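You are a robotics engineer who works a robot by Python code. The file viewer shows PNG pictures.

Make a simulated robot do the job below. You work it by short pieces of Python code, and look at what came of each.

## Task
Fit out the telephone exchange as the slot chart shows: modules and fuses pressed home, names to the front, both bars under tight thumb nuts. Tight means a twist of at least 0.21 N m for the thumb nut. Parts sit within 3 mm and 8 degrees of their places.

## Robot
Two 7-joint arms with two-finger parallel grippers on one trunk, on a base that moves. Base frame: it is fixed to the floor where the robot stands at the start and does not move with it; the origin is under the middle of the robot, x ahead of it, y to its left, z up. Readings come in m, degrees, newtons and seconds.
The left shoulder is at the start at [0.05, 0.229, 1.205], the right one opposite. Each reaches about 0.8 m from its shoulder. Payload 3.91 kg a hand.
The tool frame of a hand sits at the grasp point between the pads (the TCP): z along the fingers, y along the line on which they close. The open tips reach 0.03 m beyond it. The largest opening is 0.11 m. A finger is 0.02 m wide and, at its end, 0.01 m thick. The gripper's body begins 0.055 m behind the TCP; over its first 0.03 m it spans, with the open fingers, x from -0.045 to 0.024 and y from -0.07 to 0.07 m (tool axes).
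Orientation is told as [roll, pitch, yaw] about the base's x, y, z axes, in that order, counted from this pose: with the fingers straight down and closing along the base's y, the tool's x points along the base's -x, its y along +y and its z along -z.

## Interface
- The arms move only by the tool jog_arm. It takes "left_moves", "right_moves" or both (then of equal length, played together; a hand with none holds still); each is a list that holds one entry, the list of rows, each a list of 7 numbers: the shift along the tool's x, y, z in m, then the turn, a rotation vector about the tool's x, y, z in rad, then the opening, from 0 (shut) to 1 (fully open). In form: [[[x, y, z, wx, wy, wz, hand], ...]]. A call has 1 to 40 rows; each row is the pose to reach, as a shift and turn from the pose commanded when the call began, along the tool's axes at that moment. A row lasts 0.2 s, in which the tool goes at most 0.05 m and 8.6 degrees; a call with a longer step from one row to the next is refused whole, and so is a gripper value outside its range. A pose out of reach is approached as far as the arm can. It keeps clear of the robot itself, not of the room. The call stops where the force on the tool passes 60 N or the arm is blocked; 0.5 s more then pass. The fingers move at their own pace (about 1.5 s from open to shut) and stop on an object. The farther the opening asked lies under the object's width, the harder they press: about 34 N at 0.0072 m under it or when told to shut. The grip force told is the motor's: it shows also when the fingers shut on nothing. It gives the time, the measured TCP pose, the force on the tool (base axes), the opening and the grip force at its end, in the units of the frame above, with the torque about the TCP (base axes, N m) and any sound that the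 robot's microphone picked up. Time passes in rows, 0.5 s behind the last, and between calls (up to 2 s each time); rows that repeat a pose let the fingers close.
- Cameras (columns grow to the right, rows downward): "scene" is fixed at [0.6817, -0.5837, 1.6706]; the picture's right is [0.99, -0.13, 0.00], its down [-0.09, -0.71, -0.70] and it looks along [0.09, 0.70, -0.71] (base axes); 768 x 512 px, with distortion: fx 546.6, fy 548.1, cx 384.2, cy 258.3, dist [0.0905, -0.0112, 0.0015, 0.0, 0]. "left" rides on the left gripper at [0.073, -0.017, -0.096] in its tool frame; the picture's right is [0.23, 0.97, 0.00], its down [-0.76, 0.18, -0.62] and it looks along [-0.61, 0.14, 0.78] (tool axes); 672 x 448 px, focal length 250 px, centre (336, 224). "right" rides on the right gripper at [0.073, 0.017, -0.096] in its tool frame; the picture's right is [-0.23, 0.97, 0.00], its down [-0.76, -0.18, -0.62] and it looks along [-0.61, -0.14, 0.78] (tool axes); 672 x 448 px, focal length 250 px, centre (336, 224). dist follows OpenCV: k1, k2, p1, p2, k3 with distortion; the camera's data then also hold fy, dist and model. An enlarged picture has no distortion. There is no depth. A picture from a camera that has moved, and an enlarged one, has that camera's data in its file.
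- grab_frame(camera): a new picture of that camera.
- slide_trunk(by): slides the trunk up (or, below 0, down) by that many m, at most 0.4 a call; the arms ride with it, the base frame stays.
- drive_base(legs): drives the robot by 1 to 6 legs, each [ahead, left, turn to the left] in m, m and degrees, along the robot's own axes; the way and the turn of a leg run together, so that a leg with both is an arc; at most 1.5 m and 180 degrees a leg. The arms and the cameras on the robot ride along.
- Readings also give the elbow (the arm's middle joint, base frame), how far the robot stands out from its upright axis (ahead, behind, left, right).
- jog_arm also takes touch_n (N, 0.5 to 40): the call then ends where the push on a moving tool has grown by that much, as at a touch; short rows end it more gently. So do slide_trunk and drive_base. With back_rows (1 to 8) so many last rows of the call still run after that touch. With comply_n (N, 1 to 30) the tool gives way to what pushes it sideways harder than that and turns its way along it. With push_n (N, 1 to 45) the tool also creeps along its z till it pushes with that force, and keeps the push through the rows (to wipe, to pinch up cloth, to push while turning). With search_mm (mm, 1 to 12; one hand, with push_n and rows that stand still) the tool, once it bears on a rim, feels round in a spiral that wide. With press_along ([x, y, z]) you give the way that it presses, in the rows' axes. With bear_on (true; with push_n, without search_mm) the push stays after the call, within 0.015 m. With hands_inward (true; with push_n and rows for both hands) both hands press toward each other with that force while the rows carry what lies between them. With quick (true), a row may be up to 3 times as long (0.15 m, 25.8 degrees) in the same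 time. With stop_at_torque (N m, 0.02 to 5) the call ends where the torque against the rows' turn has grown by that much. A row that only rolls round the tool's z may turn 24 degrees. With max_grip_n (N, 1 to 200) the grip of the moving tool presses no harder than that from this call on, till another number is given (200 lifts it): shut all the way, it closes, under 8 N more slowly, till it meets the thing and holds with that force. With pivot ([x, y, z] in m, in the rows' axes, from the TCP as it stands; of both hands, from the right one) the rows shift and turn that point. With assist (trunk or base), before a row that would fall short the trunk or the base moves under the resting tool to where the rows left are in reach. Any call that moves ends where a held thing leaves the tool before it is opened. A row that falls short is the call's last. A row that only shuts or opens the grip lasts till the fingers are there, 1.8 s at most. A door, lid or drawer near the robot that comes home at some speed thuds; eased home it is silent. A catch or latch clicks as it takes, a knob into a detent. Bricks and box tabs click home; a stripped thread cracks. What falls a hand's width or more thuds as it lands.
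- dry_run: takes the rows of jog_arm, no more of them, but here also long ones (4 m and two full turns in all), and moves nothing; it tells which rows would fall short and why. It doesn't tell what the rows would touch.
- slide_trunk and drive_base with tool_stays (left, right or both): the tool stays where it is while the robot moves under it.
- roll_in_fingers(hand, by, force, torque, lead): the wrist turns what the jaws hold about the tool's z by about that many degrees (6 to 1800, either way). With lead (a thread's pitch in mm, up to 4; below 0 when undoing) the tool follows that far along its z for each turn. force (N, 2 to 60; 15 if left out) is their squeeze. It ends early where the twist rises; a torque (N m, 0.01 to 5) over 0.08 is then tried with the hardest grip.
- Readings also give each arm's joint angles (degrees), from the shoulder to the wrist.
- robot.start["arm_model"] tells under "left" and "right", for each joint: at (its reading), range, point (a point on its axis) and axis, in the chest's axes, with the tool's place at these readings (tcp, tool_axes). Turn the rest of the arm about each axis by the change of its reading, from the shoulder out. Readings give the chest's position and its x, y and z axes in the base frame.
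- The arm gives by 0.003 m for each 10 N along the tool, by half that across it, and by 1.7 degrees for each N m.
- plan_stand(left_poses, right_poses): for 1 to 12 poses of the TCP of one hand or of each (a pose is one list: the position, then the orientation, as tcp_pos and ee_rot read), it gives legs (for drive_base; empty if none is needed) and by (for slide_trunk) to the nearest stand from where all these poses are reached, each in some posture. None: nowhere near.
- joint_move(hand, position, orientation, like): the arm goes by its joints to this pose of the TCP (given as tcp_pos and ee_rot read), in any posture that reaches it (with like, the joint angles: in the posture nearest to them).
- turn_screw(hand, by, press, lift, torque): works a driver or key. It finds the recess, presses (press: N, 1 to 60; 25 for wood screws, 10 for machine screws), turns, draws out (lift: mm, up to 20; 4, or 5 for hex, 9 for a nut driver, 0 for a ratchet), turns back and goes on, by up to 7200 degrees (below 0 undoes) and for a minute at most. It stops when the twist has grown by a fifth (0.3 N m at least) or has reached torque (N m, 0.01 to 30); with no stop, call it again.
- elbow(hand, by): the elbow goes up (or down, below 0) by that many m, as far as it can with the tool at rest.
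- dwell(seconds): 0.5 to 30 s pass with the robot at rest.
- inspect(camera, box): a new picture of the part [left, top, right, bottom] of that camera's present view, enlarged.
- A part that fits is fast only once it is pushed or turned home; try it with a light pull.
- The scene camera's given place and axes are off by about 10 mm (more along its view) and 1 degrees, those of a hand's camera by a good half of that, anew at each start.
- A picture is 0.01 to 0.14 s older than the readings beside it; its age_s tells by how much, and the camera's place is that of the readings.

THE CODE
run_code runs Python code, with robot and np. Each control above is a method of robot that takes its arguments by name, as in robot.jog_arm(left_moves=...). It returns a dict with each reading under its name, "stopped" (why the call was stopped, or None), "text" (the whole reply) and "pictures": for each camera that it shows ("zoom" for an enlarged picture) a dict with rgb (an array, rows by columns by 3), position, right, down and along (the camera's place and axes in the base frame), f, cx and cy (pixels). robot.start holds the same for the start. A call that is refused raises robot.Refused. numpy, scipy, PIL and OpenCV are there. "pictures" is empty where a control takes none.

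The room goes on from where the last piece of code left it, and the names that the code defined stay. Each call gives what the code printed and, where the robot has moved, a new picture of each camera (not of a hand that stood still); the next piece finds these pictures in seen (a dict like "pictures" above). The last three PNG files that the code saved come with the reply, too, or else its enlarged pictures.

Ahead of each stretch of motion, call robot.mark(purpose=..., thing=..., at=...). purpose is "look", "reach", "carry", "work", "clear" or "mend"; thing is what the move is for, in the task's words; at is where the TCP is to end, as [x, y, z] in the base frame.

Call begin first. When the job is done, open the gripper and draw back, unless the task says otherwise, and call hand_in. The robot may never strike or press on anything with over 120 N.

Request:
begin()

```text
The code runs in /workdir/runs/start0.
t: 0.0
left_tcp_pos: [0.3352, 0.2471, 1.1428]
left_ee_rot: [-0.1, 0.0, 0.0]
left_force: [0.1, 0.0, 0.1]
left_wrist_torque: [-0.01, 0.02, -0.03]
left_width: 0.1101
left_grasp_force: 0.1
left_joint angles: [-25.0, 124.9, 42.0, 125.8, 122.3, -81.0, 53.2]
left_elbow: [0.1457, 0.4766, 1.3667]
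right_tcp_pos: [0.4151, -0.0362, 1.1739]
right_ee_rot: [-0.1, 0.0, 0.0]
right_force: [0.7, 0.3, 0.5]
right_wrist_torque: [0.0, 0.0, -0.01]
right_width: 0.1101
right_grasp_force: 0.1
right_joint angles: [95.9, 17.5, -67.9, 94.9, -81.7, 113.1, -99.7]
right_elbow: [0.3488, -0.3007, 1.243]
trunk travel left (down, up): [-0.425, 0.078]
robot x, y, heading: [-0.0005, 0.0012, 0.0]
stands out: [0.46, 0.295, 0.547, 0.369]
chest position: [-0.0003, -0.0, 1.2063]
chest axes: [[1.0, 0.0, 0.0], [0.0, 1.0, 0.0], [0.0, 0.0, 1.0]]
at 0 s; pictures: scene, right, left
```

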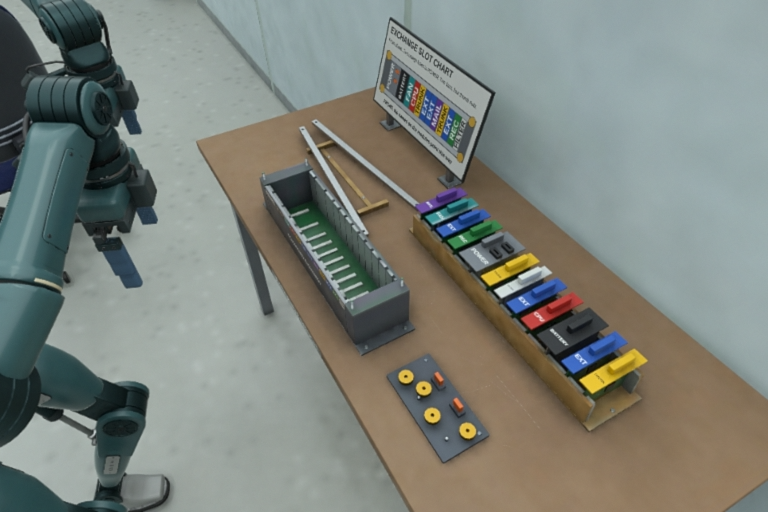

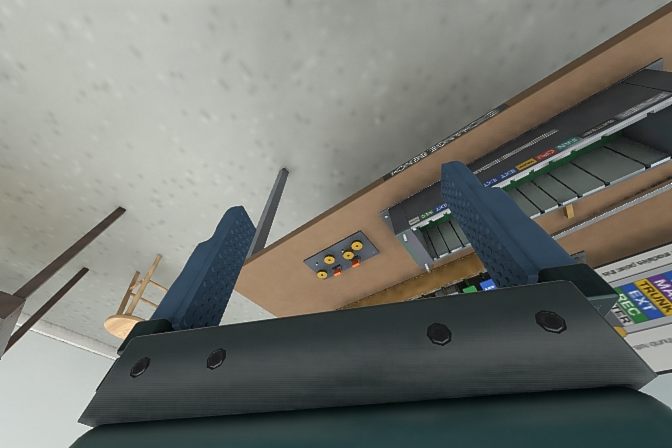

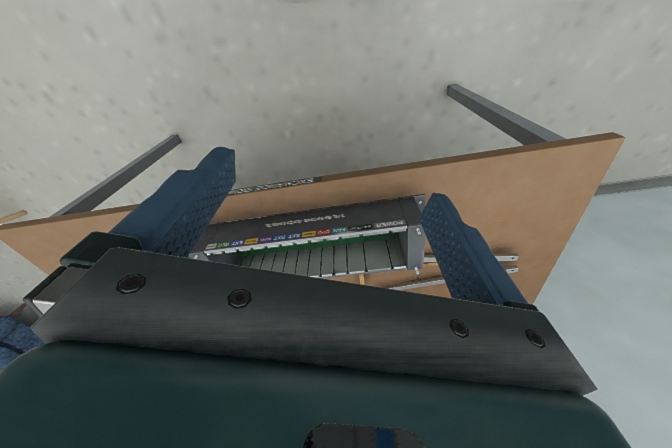

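```python
from PIL import Image
import cv2
print(robot.start.keys())
for k,v in robot.start['pictures'].items():
    print(k,{a:b for a,b in v.items() if a!='rgb'})
print(robot.start['arm_model'])
def Z(cam,box,name):
    r=robot.inspect(camera=cam,box=box)
    p=r['pictures']['zoom']
    Image.fromarray(p['rgb']).save(name+'.png')
    return p
p=Z('scene',[365,10,505,195],'a'); print({a:b for a,b in p.items() if a!='rgb'},p['rgb'].shape)
p=Z('scene',[400,175,560,310],'b')
p=Z('scene',[490,265,660,435],'c')
```

```text
dict_keys(['stopped', 'text', 't', 'left_tcp_pos', 'left_ee_rot', 'left_force', 'left_wrist_torque', 'left_width', 'left_grasp_force', 'left_joint angles', 'left_elbow', 'right_tcp_pos', 'right_ee_rot', 'right_force', 'right_wrist_torque', 'right_width', 'right_grasp_force', 'right_joint angles', 'right_elbow', 'trunk travel left (down, up)', 'robot x, y, heading', 'stands out', 'chest position', 'chest axes', 'pictures', 'arm_model'])
scene {'position': array([ 0.6817, -0.5837,  1.6706]), 'right': array([ 0.9921, -0.1256,  0.    ]), 'down': array([-0.0896, -0.7073, -0.7012]), 'along': array([ 0.0881,  0.6957, -0.7129]), 'f': 546.6, 'cx': 384.2, 'cy': 258.3, 'fy': 548.1, 'dist': array([ 0.0905, -0.0112,  0.0015,  0.    ,  0.    ]), 'model': 'radial', 'age_s': 0.104}
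right {'position': array([ 0.3432, -0.0198,  1.2698]), 'right': array([2.267e-01, 9.740e-01, 5.000e-04]), 'down': array([ 0.7614, -0.1775,  0.6235]), 'along': array([ 0.6073, -0.141 , -0.7818]), 'f': 249.6, 'cx': 336.0, 'cy': 224.0, 'age_s': 0.033}
left {'position': array([0.2629, 0.2313, 1.2385]), 'right': array([-2.288e-01,  9.734e-01,  9.000e-04]), 'down': array([0.7609, 0.1783, 0.6238]), 'along': array([ 0.6071,  0.1433, -0.7816]), 'f': 249.6, 'cx': 336.0, 'cy': 224.0, 'age_s': 0.047}
{'left': {'at': [-25.03, 124.93, 42.01, 125.82, 122.25, -81.03, 53.24], 'range': [[-66.0, 170.0], [-23.0, 147.0], [-147.0, 147.0], [2.0, 144.0], [-164.0, 164.0], [-115.0, 115.0], [-172.0, 172.0]], 'point': [[0.05, 0.1646, 0.0], [0.05, 0.229, 0.0], [0.0725, 0.3052, 0.0483], [0.1432, 0.4755, 0.1645], [0.2146, 0.4084, 0.1601], [0.3355, 0.2471, 0.1284], [0.3355, 0.2471, 0.0734]], 'axis': [[0.0, -1.0, 0.0], [0.9061, 0.0, -0.4231], [-0.2423, -0.8198, -0.5188], [0.3486, 0.4255, -0.8351], [-0.5924, 0.7905, 0.1555], [-0.8003, -0.5996, -0.0005], [-0.0007, 0.0, 1.0]], 'slides': [False, False, False, False, False, False, False], 'tcp': [0.3356, 0.2471, -0.0616], 'tool_axes': [[-1.0, -0.0014, -0.0007], [-0.0014, 1.0, 0.0], [0.0007, 0.0, -1.0]]}, 'right': {'at': [95.9, 17.46, -67.92, 94.94, -81.72, 113.11, -99.71], 'range': [[-66.0, 170.0], [-23.0, 147.0], [-147.0, 147.0], [2.0, 144.0], [-164.0, 164.0], [-115.0, 115.0], [-172.0, 172.0]], 'point': [[0.05, -0.1646, 0.0], [0.05, -0.229, 0.0], [0.1382, -0.2569, 0.0091], [0.3489, -0.3043, 0.0385], [0.3831, -0.2218, 0.0788], [0.4148, -0.0368, 0.1589], [0.4148, -0.0368, 0.1039]], 'axis': [[0.0, -1.0, 0.0], [0.1029, 0.0, -0.9947], [0.9489, -0.3, 0.0981], [-0.2075, -0.3587, 0.9101], [0.1553, 0.9065, 0.3926], [-0.9856, 0.1689, 0.0], [0.0001, 0.0001, -1.0]], 'slides':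 [False, False, False, False, False, False, False], 'tcp': [0.4148, -0.0368, -0.0311], 'tool_axes': [[-1.0, 0.0002, -0.0001], [0.0002, 1.0, 0.0001], [0.0001, 0.0001, -1.0]]}}
{'position': array([ 0.6817, -0.5837,  1.6706]), 'right': array([ 0.9921, -0.1256,  0.    ]), 'down': array([-0.0896, -0.7073, -0.7012]), 'along': array([ 0.0881,  0.6957, -0.7129]), 'f': 1546.6, 'cx': 241.0, 'cy': 689.7, 'age_s': 0.104} (512, 768, 3)
at 0 s; pictures: a.png, b.png, c.png
```

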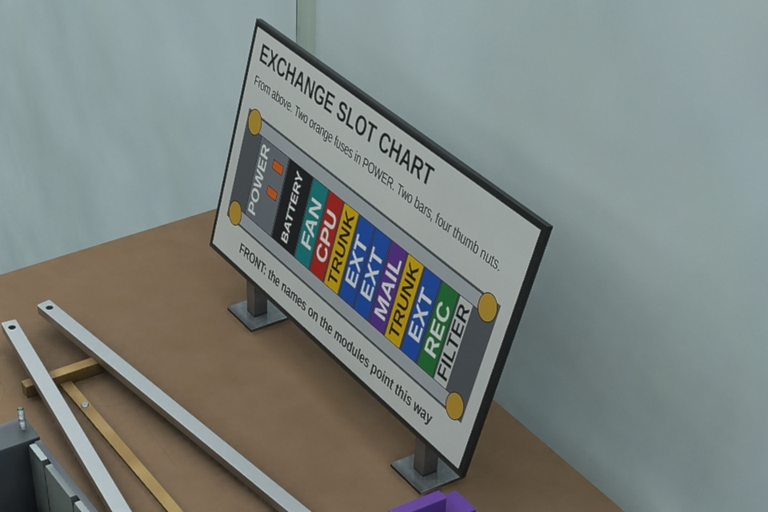

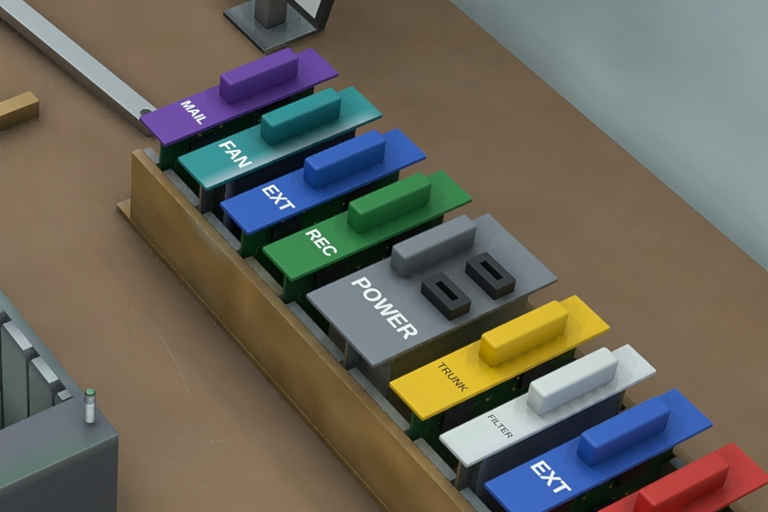

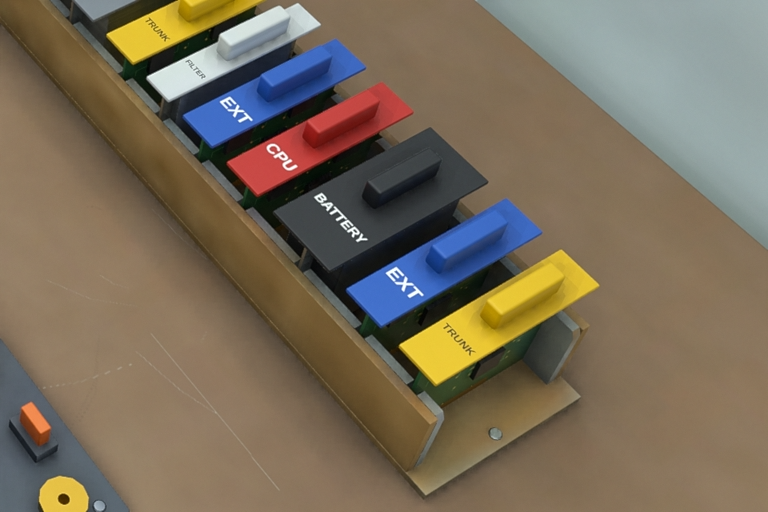

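```python
p=Z('scene',[245,150,425,360],'a')
p=Z('scene',[375,345,500,470],'b')
p=Z('scene',[285,110,435,245],'c')
```

```text
at 0 s; pictures: a.png, b.png, c.png
```

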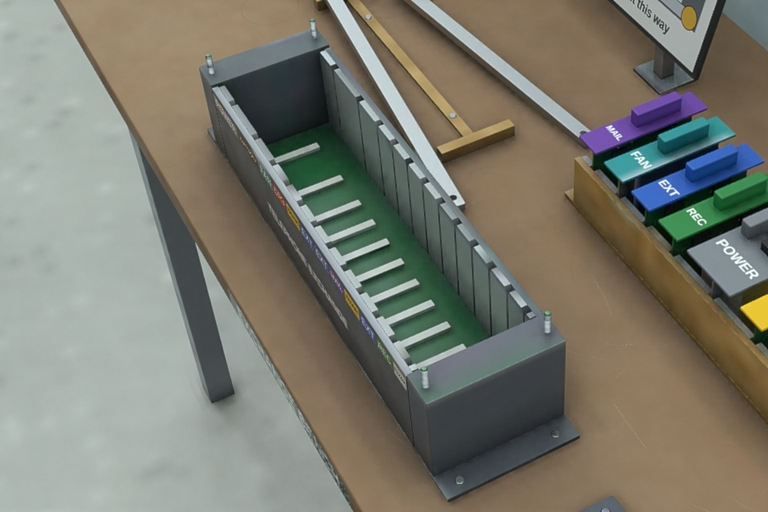

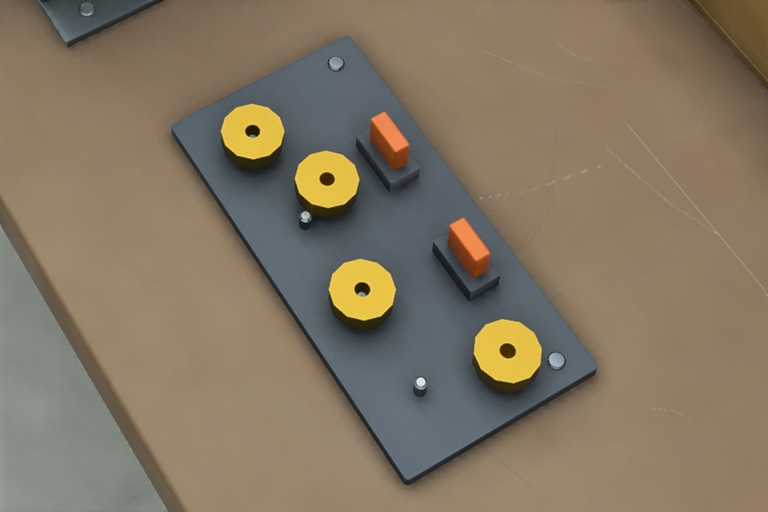

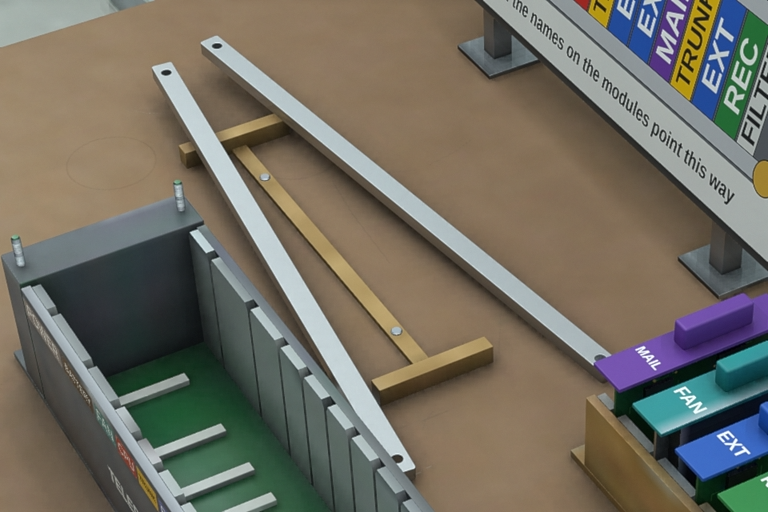

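```python
p=Z('left',[180,170,440,290],'a')
p=Z('right',[370,50,672,280],'b')
p=Z('right',[290,215,390,295],'c')
```

```text
at 0 s; pictures: a.png, b.png, c.png
```

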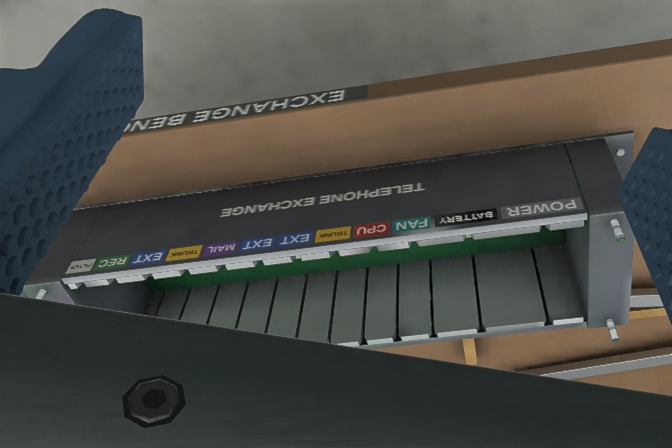

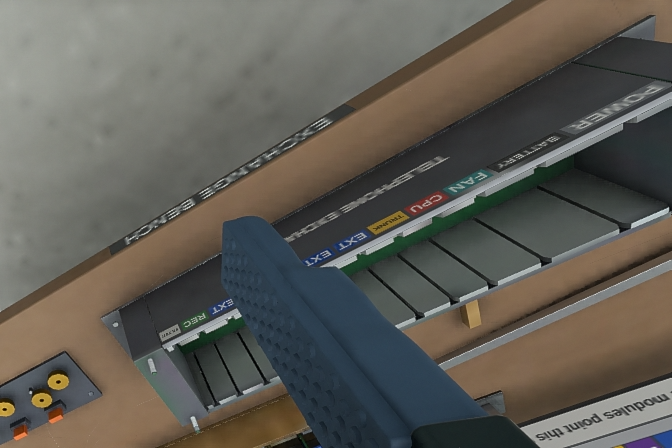

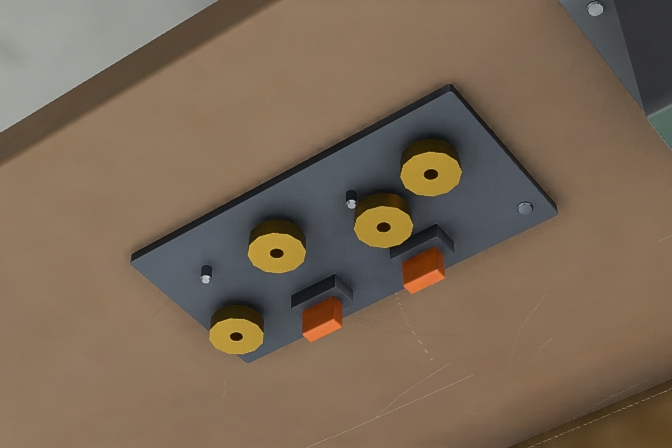

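```python
import pickle
from scipy.spatial.transform import Rotation as Rot
from scipy.optimize import least_squares
np.set_printoptions(precision=4,suppress=True,linewidth=160)
P={}
def Z(cam,box,name):
    r=robot.inspect(camera=cam,box=[float(b) for b in box])
    p=r['pictures']['zoom']
    P[name]=p
    Image.fromarray(p['rgb']).save(name+'.png')
    return p
def ray(p,u,v):
    fy=p.get('fy',p['f'])
    if 'dist' in p:
        K=np.array([[p['f'],0,p['cx']],[0,fy,p['cy']],[0,0,1]])
        x,y=cv2.undistortPoints(np.array([[[u,v]]],float),K,np.array(p['dist'],float))[0,0]
    else:
        x,y=(u-p['cx'])/p['f'],(v-p['cy'])/fy
    d=np.array(p['right'])*x+np.array(p['down'])*y+np.array(p['along'])
    return np.array(p['position'],float),d/np.linalg.norm(d)
def onz(p,u,v,z):
    o,d=ray(p,u,v); return o+d*(z-o[2])/d[2]
def tri(obs):
    A=np.zeros((3,3));b=np.zeros(3);rs=[ray(*o) for o in obs]
    for o,d in rs:
        M=np.eye(3)-np.outer(d,d);A+=M;b+=M@o
    X=np.linalg.solve(A,b)
    return X,[round(float(np.linalg.norm(np.cross(X-o,d))*1000),1) for o,d in rs]
def proj(p,X):
    X=np.asarray(X,float)-p['position']
    x,y,z=X@p['right'],X@p['down'],X@p['along']
    x=x/z;y=y/z
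    if 'dist' in p:
        k1,k2,p1,p2,k3=p['dist'];r2=x*x+y*y;k=1+k1*r2+k2*r2*r2+k3*r2**3
        x,y=x*k+2*p1*x*y+p2*(r2+2*x*x),y*k+p1*(r2+2*y*y)+2*p2*x*y
    return np.stack([p['cx']+p['f']*x,p['cy']+p.get('fy',p['f'])*y],-1)
p=Z('scene',[250,150,370,230],'s_far');print({a:b for a,b in p.items() if a!='rgb'})
p=Z('scene',[310,270,430,360],'s_near')
p=Z('scene',[275,205,395,285],'s_mid')
```

```text
{'position': array([ 0.6817, -0.5837,  1.6706]), 'right': array([ 0.9921, -0.1256,  0.    ]), 'down': array([-0.0896, -0.7073, -0.7012]), 'along': array([ 0.0881,  0.6957, -0.7129]), 'f': 3513.8, 'cx': 858.1, 'cy': 692.5, 'age_s': 0.104}
at 0 s; pictures: s_far.png, s_near.png, s_mid.png
```

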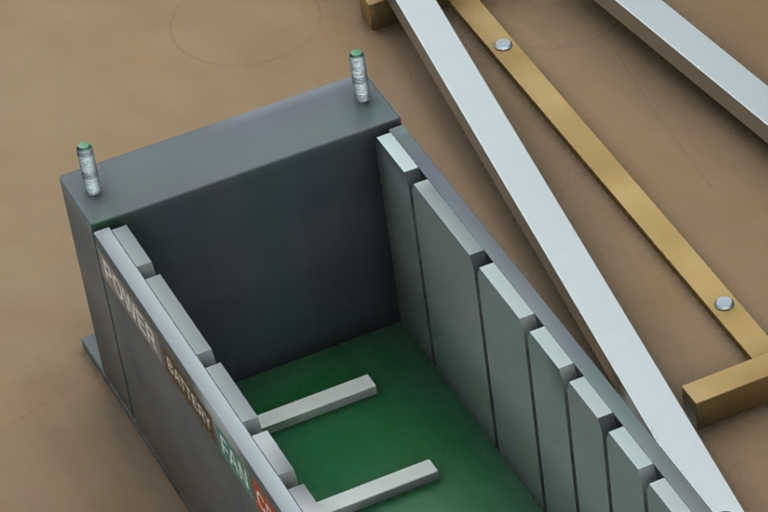

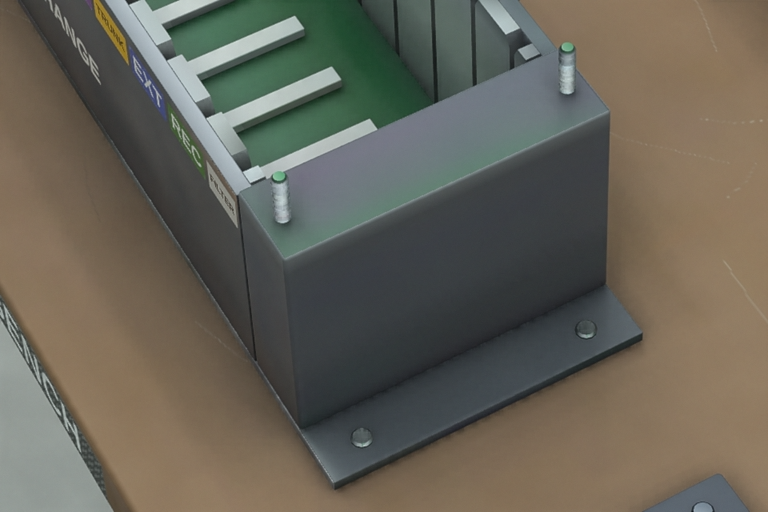

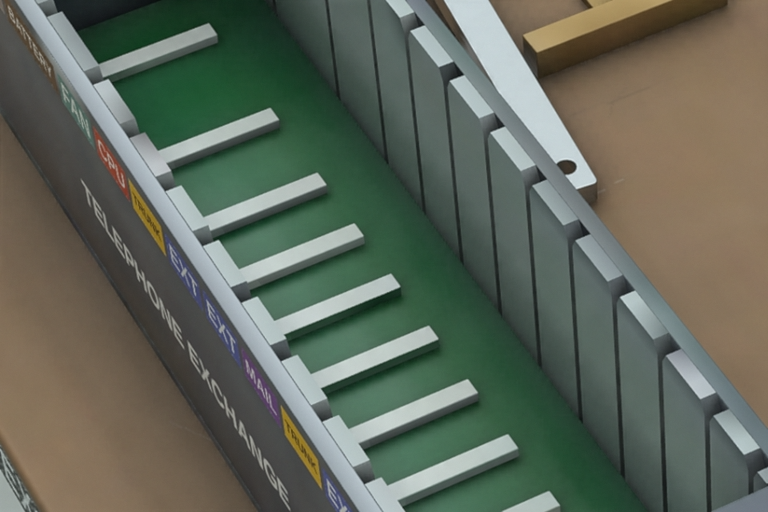

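```python
p=Z('left',[360,195,450,285],'l_far')
p=Z('right',[365,190,470,280],'r_near')
p=Z('left',[180,205,290,275],'l_near')
```

```text
at 0 s; pictures: l_far.png, r_near.png, l_near.png
```

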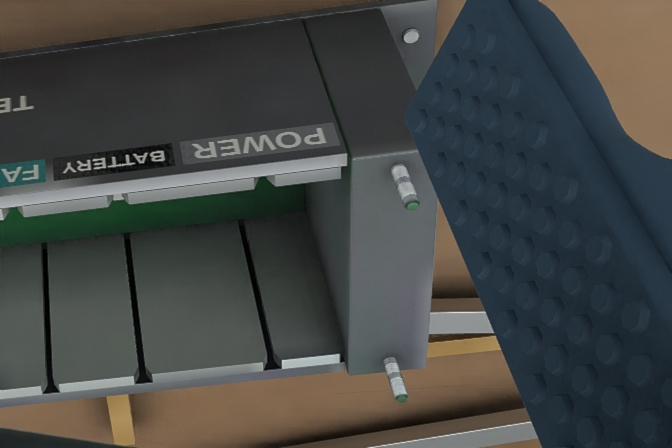

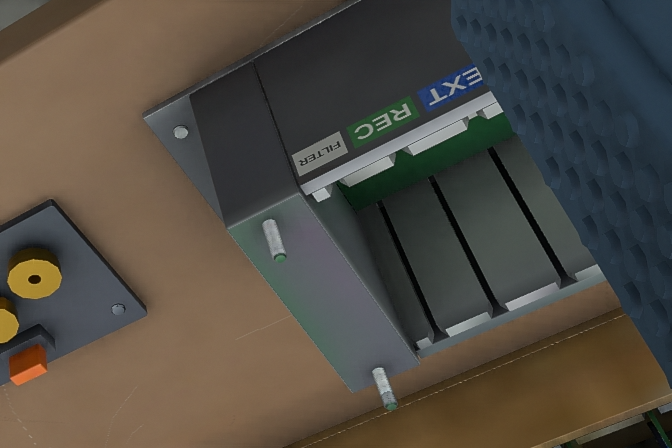

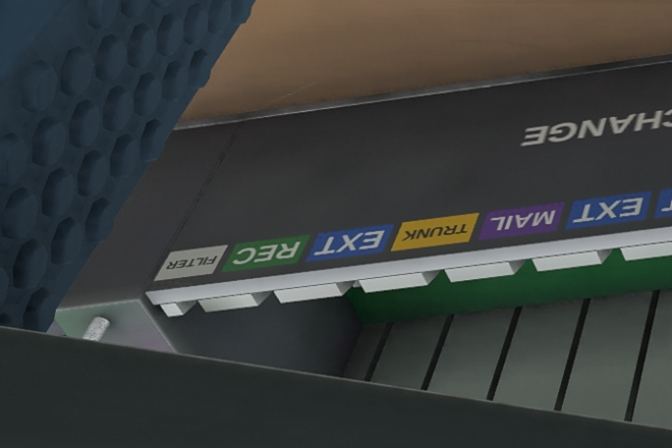

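```python
S={}
S['FL']=tri([(P['s_far'],84,146),(P['l_far'],412,205)])
S['BL']=tri([(P['s_far'],357,53),(P['l_far'],402,398)])
S['FR']=tri([(P['s_near'],279,177),(P['r_near'],280,257)])
S['BR']=tri([(P['s_near'],568,47),(P['r_near'],392,406)])
S['screwFR']=tri([(P['s_near'],362,436),(P['r_near'],181,132)])
S['footFR']=tri([(P['s_near'],335,484),(P['r_near'],144,117)])
for k,v in S.items():print(k,v)
p=Z('scene',[375,345,500,470],'s_tray')
p=Z('right',[295,220,385,290],'r_tray')
p=Z('right',[560,90,672,215],'r_far')
```

```text
FL (array([0.5295, 0.4596, 0.9011]), [12.2, 12.2])
BL (array([0.6296, 0.5022, 0.9024]), [12.0, 12.0])
FR (array([0.6995, 0.0442, 0.9158]), [8.1, 8.1])
BR (array([0.7979, 0.0863, 0.9169]), [7.7, 7.7])
screwFR (array([0.7192, 0.0223, 0.8039]), [9.5, 9.5])
footFR (array([0.7084, 0.0063, 0.8013]), [9.5, 9.5])
at 0 s; pictures: s_tray.png, r_tray.png, r_far.png
```

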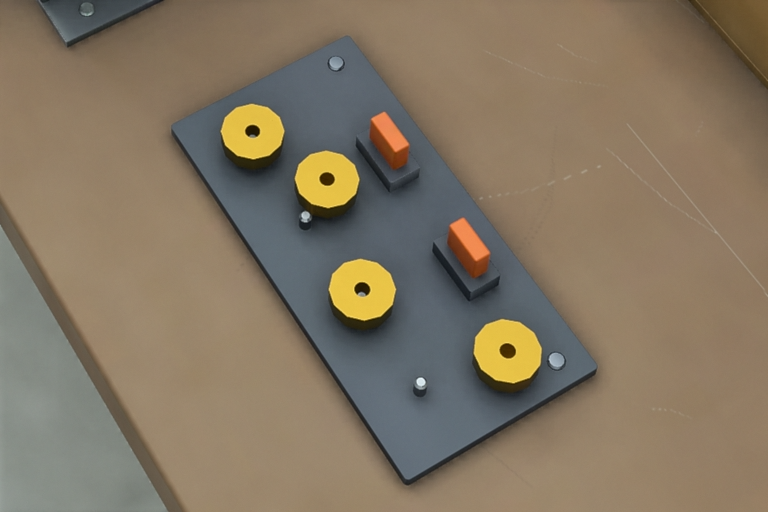

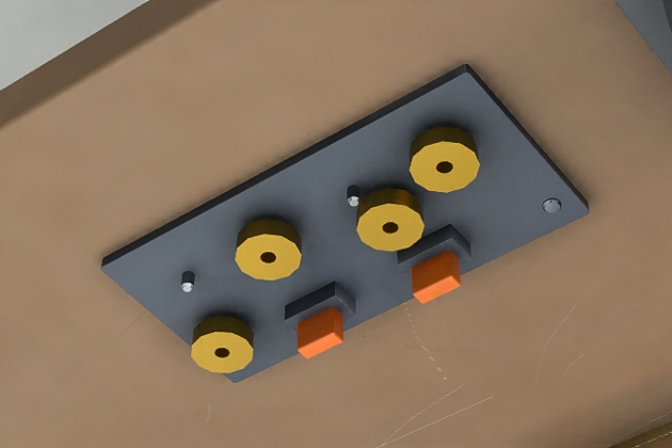

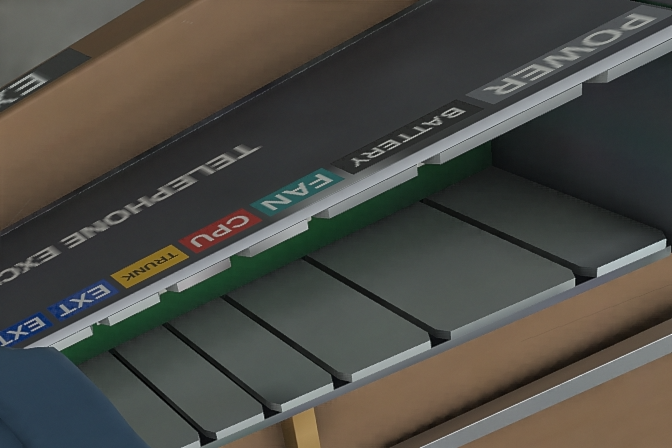

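```python
p=Z('scene',[60,190,180,300],'s_rg')
p=Z('scene',[85,70,175,150],'s_lg')
sc=robot.start['pictures']['scene']
for h in ['left','right']:
    t=np.array(robot.start[h+'_tcp_pos'])
    for s in (-1,1):
        for dx in (-.01,.01):
            X=t+[dx,s*0.055,-0.03]
            print(h,s,dx,proj(P['s_rg' if h=='right' else 's_lg'],X))
```

```text
left -1 -0.01 [226.8084 704.0815]
left -1 0.01 [307.9801 698.0184]
left 1 -0.01 [314.728  460.8869]
left 1 0.01 [389.4311 455.7306]
right -1 -0.01 [352.6441 488.8755]
right -1 0.01 [429.5502 481.7846]
right 1 -0.01 [430.7489 210.8868]
right 1 0.01 [499.8535 205.1332]
at 0 s; pictures: s_rg.png, s_lg.png
```

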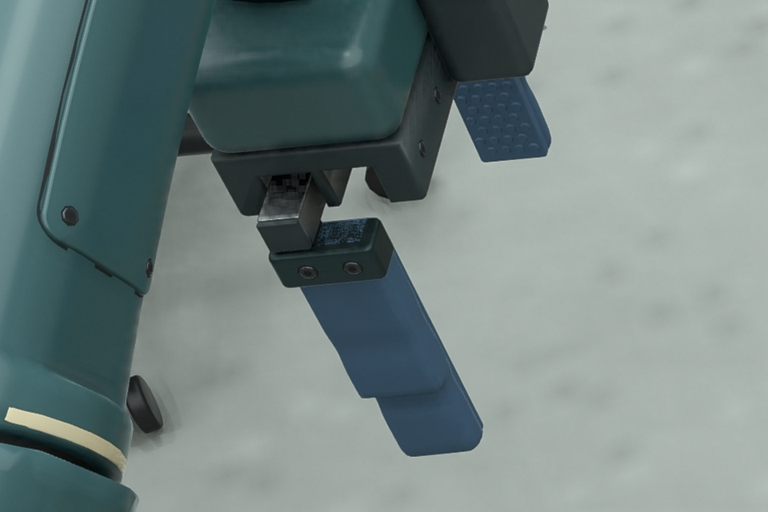

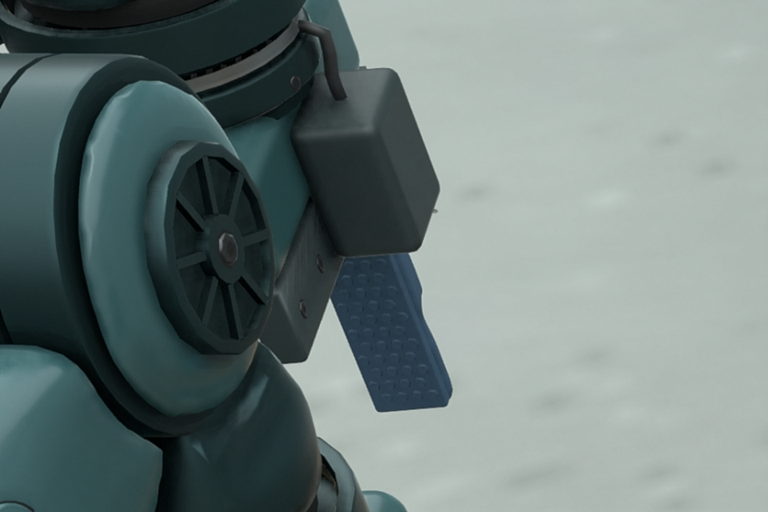

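```python
from PIL import ImageDraw
def Rtool(rot):
    return Rot.from_euler('xyz',rot,degrees=True).as_matrix()@np.diag([-1,1,-1.])
def mark_pts(name,pts,out=None,col='red'):
    im=Image.fromarray(P[name]['rgb']).convert('RGB');d=ImageDraw.Draw(im)
    for X in pts:
        u,v=proj(P[name],X); d.line([u-4,v,u+4,v],fill=col);d.line([u,v-4,u,v+4],fill=col)
    im.save((out or name)+'.png')
h='right'
t=np.array(robot.start[h+'_tcp_pos']);R=Rtool(robot.start[h+'_ee_rot'])
pts=[t+R@np.array([dx,s*0.055,0.03]) for s in(-1,1) for dx in(-.01,.01)]
p=Z('right',[190,190,290,290],'r_f1');mark_pts('r_f1',pts)
p=Z('right',[410,150,510,250],'r_f2');mark_pts('r_f2',pts)
for h in ['left','right']:
    t=np.array(robot.start[h+'_tcp_pos']);R=Rtool(robot.start[h+'_ee_rot'])
    p=robot.start['pictures'][h]
    print(R.T@(p['position']-t),R.T@p['right'],R.T@p['down'],R.T@p['along'])
```

```text
[ 0.0723 -0.016  -0.0957] [ 0.2288  0.9734 -0.0026] [-0.7609  0.1772 -0.6241] [-0.6071  0.1447  0.7813]
[ 0.0719  0.0162 -0.0959] [-0.2267  0.974  -0.0022] [-0.7614 -0.1786 -0.6232] [-0.6073 -0.1396  0.782 ]
at 0 s; pictures: r_f1.png, r_f2.png
```

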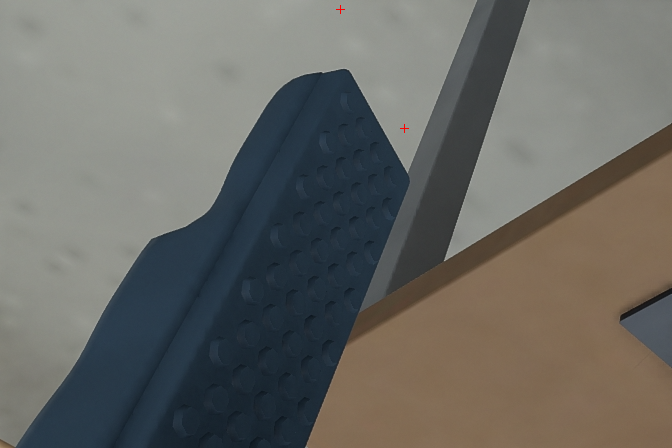

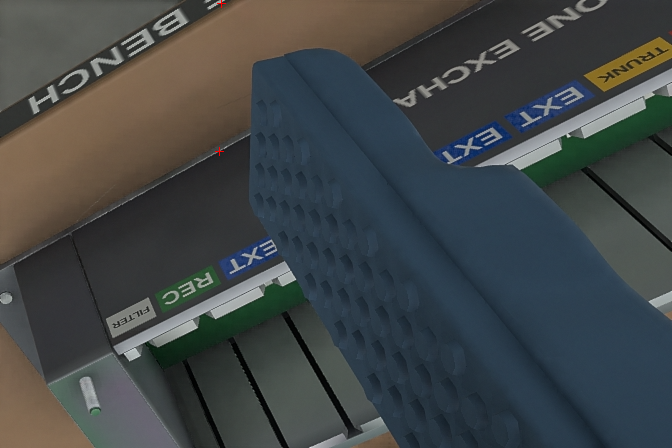

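```python
p=Z('left',[170,135,270,235],'l_f1')
p=Z('left',[400,180,530,290],'l_f2')
p=Z('scene',[285,110,375,170],'s_barL')
```

```text
at 0 s; pictures: l_f1.png, l_f2.png, s_barL.png
```

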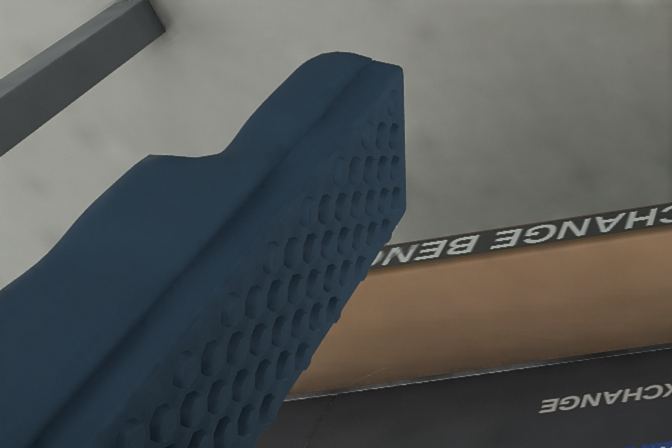

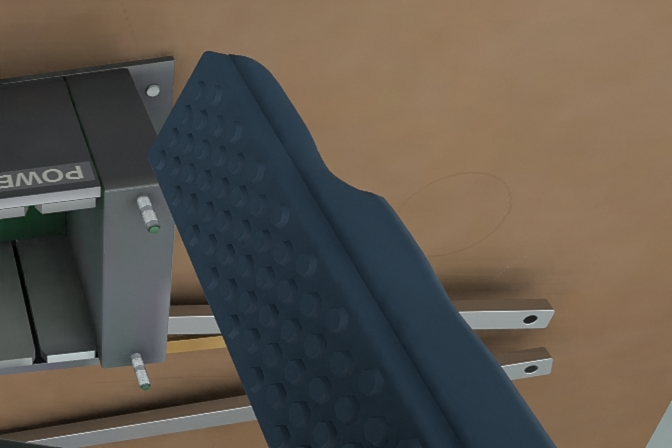

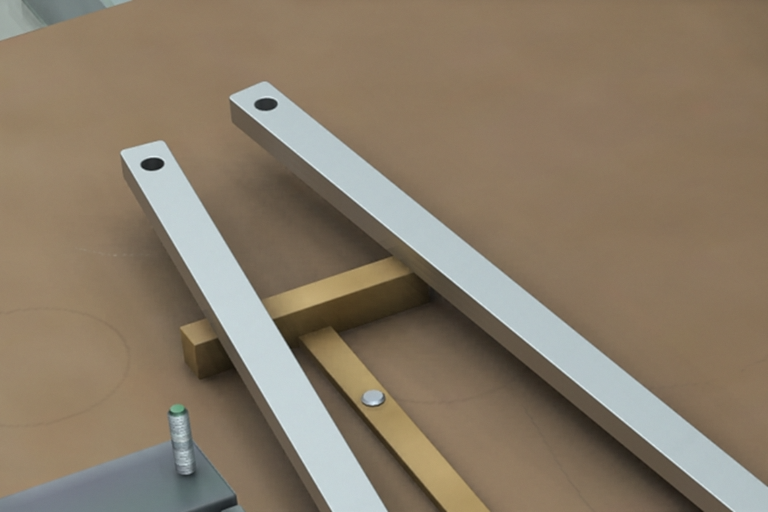

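```python
for k,v in robot.start['pictures'].items(): P[k+'0']=v
CAM={}
def camof(n):
    if n in CAM: return CAM[n]
    return {'s':'scene','l':'left','r':'right'}[n[0]]
def orth(M):
    U,_,V=np.linalg.svd(M);return U@V
def Rc(p): return orth(np.stack([p['right'],p['down'],p['along']],1))
MOUNT={'left':(orth(np.array([[.2277,.9737,0],[-.7612,.178,-.6236],[-.6072,.142,.7817]]).T),np.array([.0727,-.017,-.096])),
       'right':(orth(np.array([[-.2277,.9737,0],[-.7612,-.178,-.6236],[-.6072,-.142,.7817]]).T),np.array([.0727,.017,-.096]))}
CAL={c:np.zeros(6) for c in('scene','left','right')}
def corr(n,cal=None):
    p=dict(P[n]);c=(cal or CAL)[camof(n)];R=Rc(p)
    R2=R@Rot.from_rotvec(c[:3]).as_matrix()
    p['position']=np.array(p['position'])+R@c[3:]
    p['right'],p['down'],p['along']=R2.T
    return p
def toolpose(n):
    p=P[n];Rm,tm=MOUNT[camof(n)];Rt=Rc(p)@Rm.T
    return Rt,np.array(p['position'])-Rt@tm
OBS=[]  # (point,pic,u,v,sigma in px of that picture)
def ob(pic,s=1.5,**kw):
    for k,(u,v) in kw.items(): OBS.append((k,pic,u,v,s))
ob('s_far',FL=(84,146),BL=(357,53))
ob('l_far',FL=(412,205),BL=(402,398))
ob('s_near',FR=(279,177),BR=(568,47),scrFR=(362,436))
ob('r_near',FR=(280,257),BR=(392,406),scrFR=(181,132))
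ob('s_near',2.5,footFR=(335,484));ob('r_near',2.5,footFR=(144,117))
ob('s_tray',n1=(252,131),n2=(327,179),n3=(362,289),n4=(507,351),pin1=(305,216),pin2=(420,382),tscr1=(336,63))
ob('r_tray',n1=(444,167),n2=(390,227),n3=(268,257),n4=(222,352),pin1=(354,201),pin2=(187,287),tscr1=(552,206))
ob('s_barL',b1L=(152,163),b2L=(265,103));ob('l_f2',b1L=(530,319),b2L=(531,369))
ob('s_far',3,cFL=(95,233));ob('l_far',3,cFL=(346,157))
ob('s_near',3,cFR=(240,190));ob('r_near',3,cFR=(301,186));ob('l_near',3,cFR=(146,293))
ob('scene0',1,tabFL=(197,141));ob('left0',1,tabFL=(624,139))
# fingertip corners: (pic, pose pic, side y, side x, u, v, halfwidth)
FOBS=[('r_f1','right0',-1,1,349,68,.055),('r_f1','right0',-1,-1,410,178,.055),
      ('r_f2','right0',1,1,252,62,.055),('r_f2','right0',1,-1,251,208,.055),
      ('l_f1','left0',-1,1,403,66,.055),('l_f1','left0',-1,-1,406,212,.055),
      ('l_f2','left0',1,1,206,51,.055),('l_f2','left0',1,-1,149,159,.055),
      ('s_rg','right0',1,1,482,162,.055),('s_rg','right0',1,-1,547,156,.055),
      ('s_lg','left0',1,1,377,412,.055),('s_lg','left0',1,-1,448,406,.055)]
SAMEZ=[['FL','BL','FR','BR'],['n1','n2','n3','n4'],['cFL','cFR'],['pin1','pin2']]
PTS={};FG=np.array([.028,.009,0.])
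def BA(extra=None,verbose=True):
    global CAL,PTS,FG
    names=sorted({o[0] for o in OBS});names=[n for n in names if sum(o[0]==n for o in OBS)>1]
    for n in names:
        if n not in PTS: PTS[n]=tri([(corr(o[1]),o[2],o[3]) for o in OBS if o[0]==n])[0]
    cs=['scene','left','right']
    x0=np.concatenate([CAL[c] for c in cs]+[FG]+[PTS[n] for n in names])
    use=[o for o in OBS if o[0] in names]
    pics={o[1] for o in use}|{o[0] for o in FOBS}
    tp={o[1]:toolpose(o[1]) for o in FOBS}
    def f(x):
        cal={c:x[6*i:6*i+6] for i,c in enumerate(cs)};fg=x[18:21]
        pt={n:x[21+3*i:24+3*i] for i,n in enumerate(names)}
        pc={n:corr(n,cal) for n in pics};r=[]
        for n,pic,u,v,s in use: r+=list((proj(pc[pic],pt[n])-[u,v])/s)
        for pic,pp,sy,sx,u,v,hw in FOBS:
            Rt,t=tp[pp]; r+=list((proj(pc[pic],t+Rt@[sx*fg[1],sy*(hw+fg[2]),fg[0]])-[u,v])/3)
        for g in SAMEZ:
            z=np.array([pt[n][2] for n in g if n in pt]); r+=list((z-z.mean())/.0003)
        r+=list(cal['scene'][:3]/.015)+list(cal['scene'][3:]/.01)
        for c in cs[1:]: r+=list(cal[c][:3]/.008)+list(cal[c][3:]/.004)
        r+=list((fg-[.028,.009,0])/[.004,.002,.001])
        if extra: r+=list(extra(pt))
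        return np.array(r)
    s=least_squares(f,x0,x_scale=1e-3,loss='soft_l1',f_scale=2)
    x=s.x;CAL={c:x[6*i:6*i+6] for i,c in enumerate(cs)};FG=x[18:21]
    sd=np.sqrt(np.diag(np.linalg.inv(s.jac.T@s.jac)))
    for i,n in enumerate(names): PTS[n]=x[21+3*i:24+3*i]
    if verbose:
        for i,c in enumerate(cs): print(c,np.degrees(CAL[c][:3]),CAL[c][3:]*1000,'sd',np.degrees(sd[6*i:6*i+3]).round(2),(sd[6*i+3:6*i+6]*1000).round(1))
        print('finger',FG,sd[18:21])
        for i,n in enumerate(names): print(n,PTS[n],(sd[21+3*i:24+3*i]*1000).round(1))
        r=s.fun
        print('rms',np.sqrt(np.mean(r**2)))
        for i,o in enumerate(use):
            if np.abs(r[2*i:2*i+2]).max()>2: print('bad',o,r[2*i:2*i+2])
        print(r[2*len(use):2*len(use)+2*len(FOBS)].round(1))
BA()
```

```text
scene [-0.7193 -0.8453  0.4595] [  5.8131   6.3556 -17.443 ] sd [0.2  0.21 0.23] [3.8 3.2 7.1]
left [-0.3088 -0.1022 -0.2249] [0.4432 1.5584 0.1298] sd [0.27 0.24 0.14] [0.7 1.6 2. ]
right [ 0.4228  0.0525 -0.0261] [-2.5755 -3.9318  0.3235] sd [0.26 0.27 0.15] [0.8 1.6 2. ]
finger [0.0272 0.0098 0.0007] [0.0025 0.0002 0.0006]
BL [0.6185 0.489  0.9049] [2.2 2.8 3.6]
BR [0.7903 0.0808 0.9049] [3.4 1.9 3.6]
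FL [0.5192 0.4465 0.9049] [1.6 2.2 3.5]
FR [0.6909 0.0383 0.9049] [2.7 1.6 3.5]
b1L [0.6048 0.7601 0.8116] [2.5 6.2 5.2]
b2L [0.6435 0.7895 0.8126] [2.8 6.5 5.3]
cFL [0.52   0.4268 0.8811] [1.9 2.4 3.5]
cFR [0.6777 0.0534 0.8811] [2.7 1.8 3.5]
footFR [ 0.6998 -0.0001  0.7868] [3.3 2.3 4.5]
n1 [ 0.776  -0.0678  0.8035] [3.8 2.4 4.2]
n2 [ 0.8044 -0.0954  0.8034] [4.  2.5 4.2]
n3 [ 0.81   -0.1483  0.8034] [4.1 2.7 4.2]
n4 [ 0.8636 -0.1828  0.8034] [4.6 3.  4.3]
pin1 [ 0.7929 -0.108   0.7967] [4.  2.6 4.3]
pin2 [ 0.8269 -0.1885  0.7967] [4.3 2.9 4.3]
scrFR [0.7107 0.016  0.7896] [3.3 2.2 4.3]
tabFL [0.3043 0.7843 0.7824] [ 2.6 11.8  9.2]
tscr1 [ 0.8205 -0.0294  0.7904] [4.1 2.5 4.4]
rms 0.35900187385334587
[-0.3 -0.3  0.4  0.9  0.4  0.4 -0.7 -1.   0.1  0.   0.   0.1  0.4  0.3 -0.5 -0.4 -0.   0.2  0.1  0.2 -0.  -0.4 -0.  -0.3]
at 0 s; pictures: none, as the robot has not moved
```

```python
p=Z('scene',[400,180,520,260],'s_rk1')
p=Z('scene',[455,235,590,325],'s_rk2')
p=Z('scene',[515,300,660,435],'s_rk3')
```

```text
at 0 s; pictures: s_rk1.png, s_rk2.png, s_rk3.png
```

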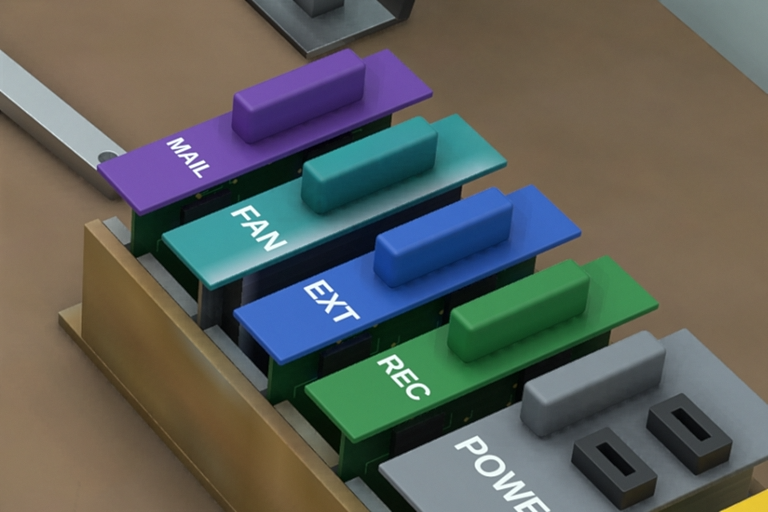

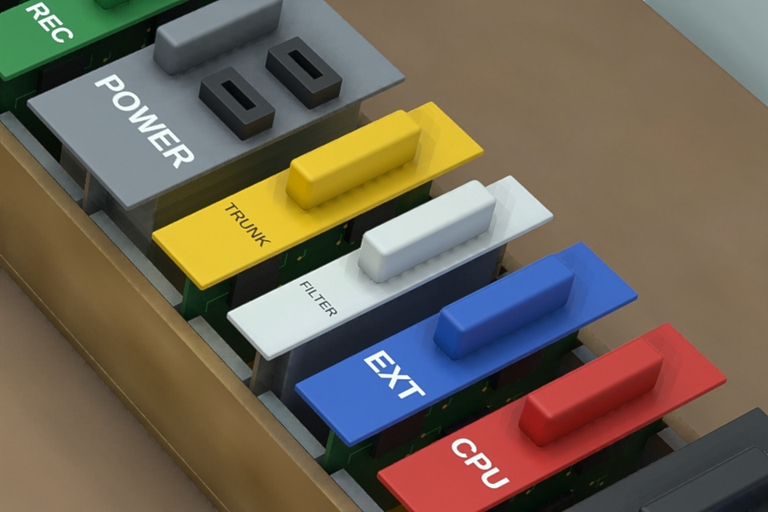

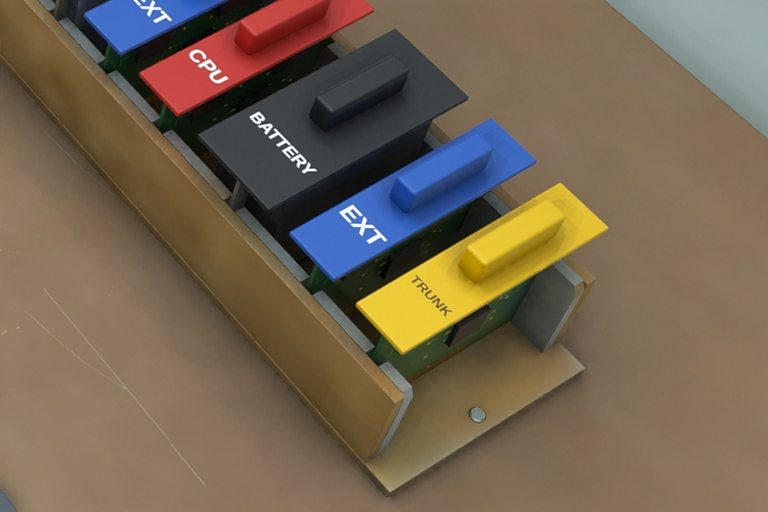

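```python
def frame():
    global O,EU,EV,HEAD
    O=np.mean([PTS[k] for k in('FL','BL','FR','BR')],0);O[2]=0
    v=PTS['FL']+PTS['BL']-PTS['FR']-PTS['BR'];v[2]=0;EV=v/np.linalg.norm(v);EU=np.array([EV[1],-EV[0],0])
    HEAD=np.degrees(np.arctan2(EU[1],EU[0]))
frame();print(O,HEAD)
def toT(X): X=np.asarray(X)-O;return np.array([X@EU,X@EV,X[2]])
def toB(u,v,z): return O+u*EU+v*EV+np.array([0,0,z])
def T(n,u,v,z): return toT(onz(corr(n),u,v,z))
for k in PTS: print(k,toT(PTS[k]))
print('rack base',T('s_rk3',388,491,.787),T('s_rk3',584,368,.787),T('s_rk1',58,313,.787),T('s_rk3',477,413,.789))
PL={'MAIL':('s_rk1',[(97,167),(138,211),(432,92),(387,49)]),
'FAN':('s_rk1',[(163,236),(208,287),(507,160),(456,114)]),
'EXTa':('s_rk1',[(234,312),(280,362),(581,231),(531,184)]),
'REC':('s_rk1',[(305,387),(354,440),(659,303),(608,256)]),
'POWER':('s_rk2',[(27,101),(128,207),(405,77)]),
'TRUNKa':('s_rk2',[(152,235),(200,287),(484,149),(431,101)]),
'FILTER':('s_rk2',[(227,315),(268,358),(553,214),(510,175)]),
'EXTb':('s_rk2',[(295,386),(349,444),(638,294),(581,242)]),
'CPU':('s_rk3',[(139,73),(178,114),(374,8)]),
'BATTERY':('s_rk3',[(198,135),(270,207),(468,97),(396,29)]),
'EXTc':('s_rk3',[(290,233),(334,278),(537,159),(493,119)]),
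'TRUNKb':('s_rk3',[(356,304),(403,351),(608,227),(561,183)])}
for z in(.87,.88,.89):
    print(z,[T('s_rk3',*c,z)[:2] for c in PL['TRUNKb'][1]])
for k,(n,cs) in PL.items(): print(k,[T(n,*c,.88)[:2] for c in cs])
print('bar1 R',T('s_mid',566,167,.795),T('s_mid',566,167,.81),'bar2 R',T('s_rk1',108,157,.795),T('s_rk1',108,157,.81))
```

```text
[0.6547 0.2637 0.    ] 22.825327836852427
BL [0.054  0.2218 0.9049]
BR [ 0.054  -0.2211  0.9049]
FL [-0.054   0.2211  0.9049]
FR [-0.054  -0.2218  0.9049]
b1L [0.1466 0.4769 0.8116]
b2L [0.1936 0.489  0.8126]
cFL [-0.0609  0.2026  0.8811]
cFR [-0.0604 -0.2027  0.8811]
footFR [-0.0607 -0.2606  0.7868]
n1 [-0.0168 -0.3526  0.8035]
n2 [-0.0013 -0.389   0.8034]
n3 [-0.0167 -0.44    0.8034]
n4 [ 0.0193 -0.4926  0.8034]
pin1 [-0.0168 -0.3962  0.7967]
pin2 [-0.0167 -0.4836  0.7967]
scrFR [-0.0445 -0.25    0.7896]
tabFL [-0.121   0.6158  0.7824]
tscr1 [ 0.0391 -0.3344  0.7904]
rack base [ 0.2036 -0.5874  0.787 ] [ 0.3269 -0.5877  0.787 ] [ 0.2037 -0.0055  0.787 ] [ 0.2653 -0.5799  0.789 ]
0.87 [array([ 0.2066, -0.5361]), array([ 0.2076, -0.5635]), array([ 0.3317, -0.5634]), array([ 0.3317, -0.5359])]
0.88 [array([ 0.2002, -0.5395]), array([ 0.2012, -0.5666]), array([ 0.3238, -0.5665]), array([ 0.3238, -0.5393])]
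0.89 [array([ 0.1939, -0.5429]), array([ 0.1948, -0.5696]), array([ 0.3159, -0.5695]), array([ 0.3159, -0.5427])]
MAIL [array([ 0.2007, -0.0334]), array([ 0.2005, -0.06  ]), array([ 0.3235, -0.0597]), array([ 0.3239, -0.0319])]
FAN [array([ 0.2009, -0.0751]), array([ 0.2   , -0.1041]), array([ 0.3242, -0.1029]), array([ 0.3237, -0.0738])]
EXTa [array([ 0.2007, -0.1187]), array([ 0.2004, -0.1463]), array([ 0.3236, -0.1453]), array([ 0.3237, -0.1172])]
REC [array([ 0.2008, -0.1601]), array([ 0.2006, -0.1881]), array([ 0.3239, -0.187 ]), array([ 0.3237, -0.16  ])]
POWER [array([ 0.2008, -0.2015]), array([ 0.2011, -0.2611]), array([ 0.3237, -0.2605])]
TRUNKa [array([ 0.2004, -0.2758]), array([ 0.2001, -0.3029]), array([ 0.3243, -0.3021]), array([ 0.3238, -0.2745])]
FILTER [array([ 0.2003, -0.3174]), array([ 0.2004, -0.339 ]), array([ 0.3242, -0.3378]), array([ 0.3238, -0.3163])]
EXTb [array([ 0.2006, -0.3529]), array([ 0.2004, -0.3806]), array([ 0.324 , -0.3797]), array([ 0.3236, -0.3524])]
CPU [array([ 0.2005, -0.3943]), array([ 0.2006, -0.4222]), array([ 0.3239, -0.421 ])]
BATTERY [array([ 0.2007, -0.4361]), array([ 0.2023, -0.4829]), array([ 0.3234, -0.4831]), array([ 0.3237, -0.436 ])]
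EXTc [array([ 0.2006, -0.4978]), array([ 0.2012, -0.525 ]), array([ 0.3245, -0.5244]), array([ 0.324 , -0.4981])]
TRUNKb [array([ 0.2002, -0.5395]), array([ 0.2012, -0.5666]), array([ 0.3238, -0.5665]), array([ 0.3238, -0.5393])]
bar1 R [0.1036 0.0356 0.795 ] [0.0966 0.0212 0.81  ] bar2 R [0.2614 0.052  0.795 ] [0.2518 0.0374 0.81  ]
at 0 s; pictures: none, as the robot has not moved
```

```python
p=Z('scene',[0,270,260,512],'s_body')
def pose(u,v,z,yaw=0): return [float(a) for a in toB(u,v,z)]+[0.,0.,float(HEAD+yaw)]
def ps(l=None,r=None):
    kw={}
    if l: kw['left_poses']=l
    if r: kw['right_poses']=r
    x=robot.plan_stand(**kw);print(x['text']);return x
x=ps(r=[pose(.28,-.55,.9),pose(.28,-.55,1.01),pose(.28,-.05,.9),pose(.28,-.05,1.01),pose(.015,.17,.9),pose(.015,.17,1.01),pose(.015,-.19,.9),pose(0,-.49,.82)])
x=ps(r=[pose(.28,-.55,.9),pose(.28,-.55,1.01),pose(.28,-.23,.9),pose(.28,-.23,1.01),pose(.015,.17,.9),pose(.015,.17,1.01),pose(.015,-.19,.9),pose(0,-.49,.82)],l=[pose(.28,-.05,.9),pose(.28,-.18,1.01),pose(.015,.17,.9),pose(.015,-.16,1.01)])
print(x)
```

```text
legs: [[0.45, -0.075, 0.0], [0.0, 0.0, 90.0]]
by: -0.3
legs: None
by: None
{'stopped': None, 'text': 'legs: None\nby: None', 'legs': None, 'by': None, 'pictures': {}}
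at 0 s; pictures: scene, s_body.png
```

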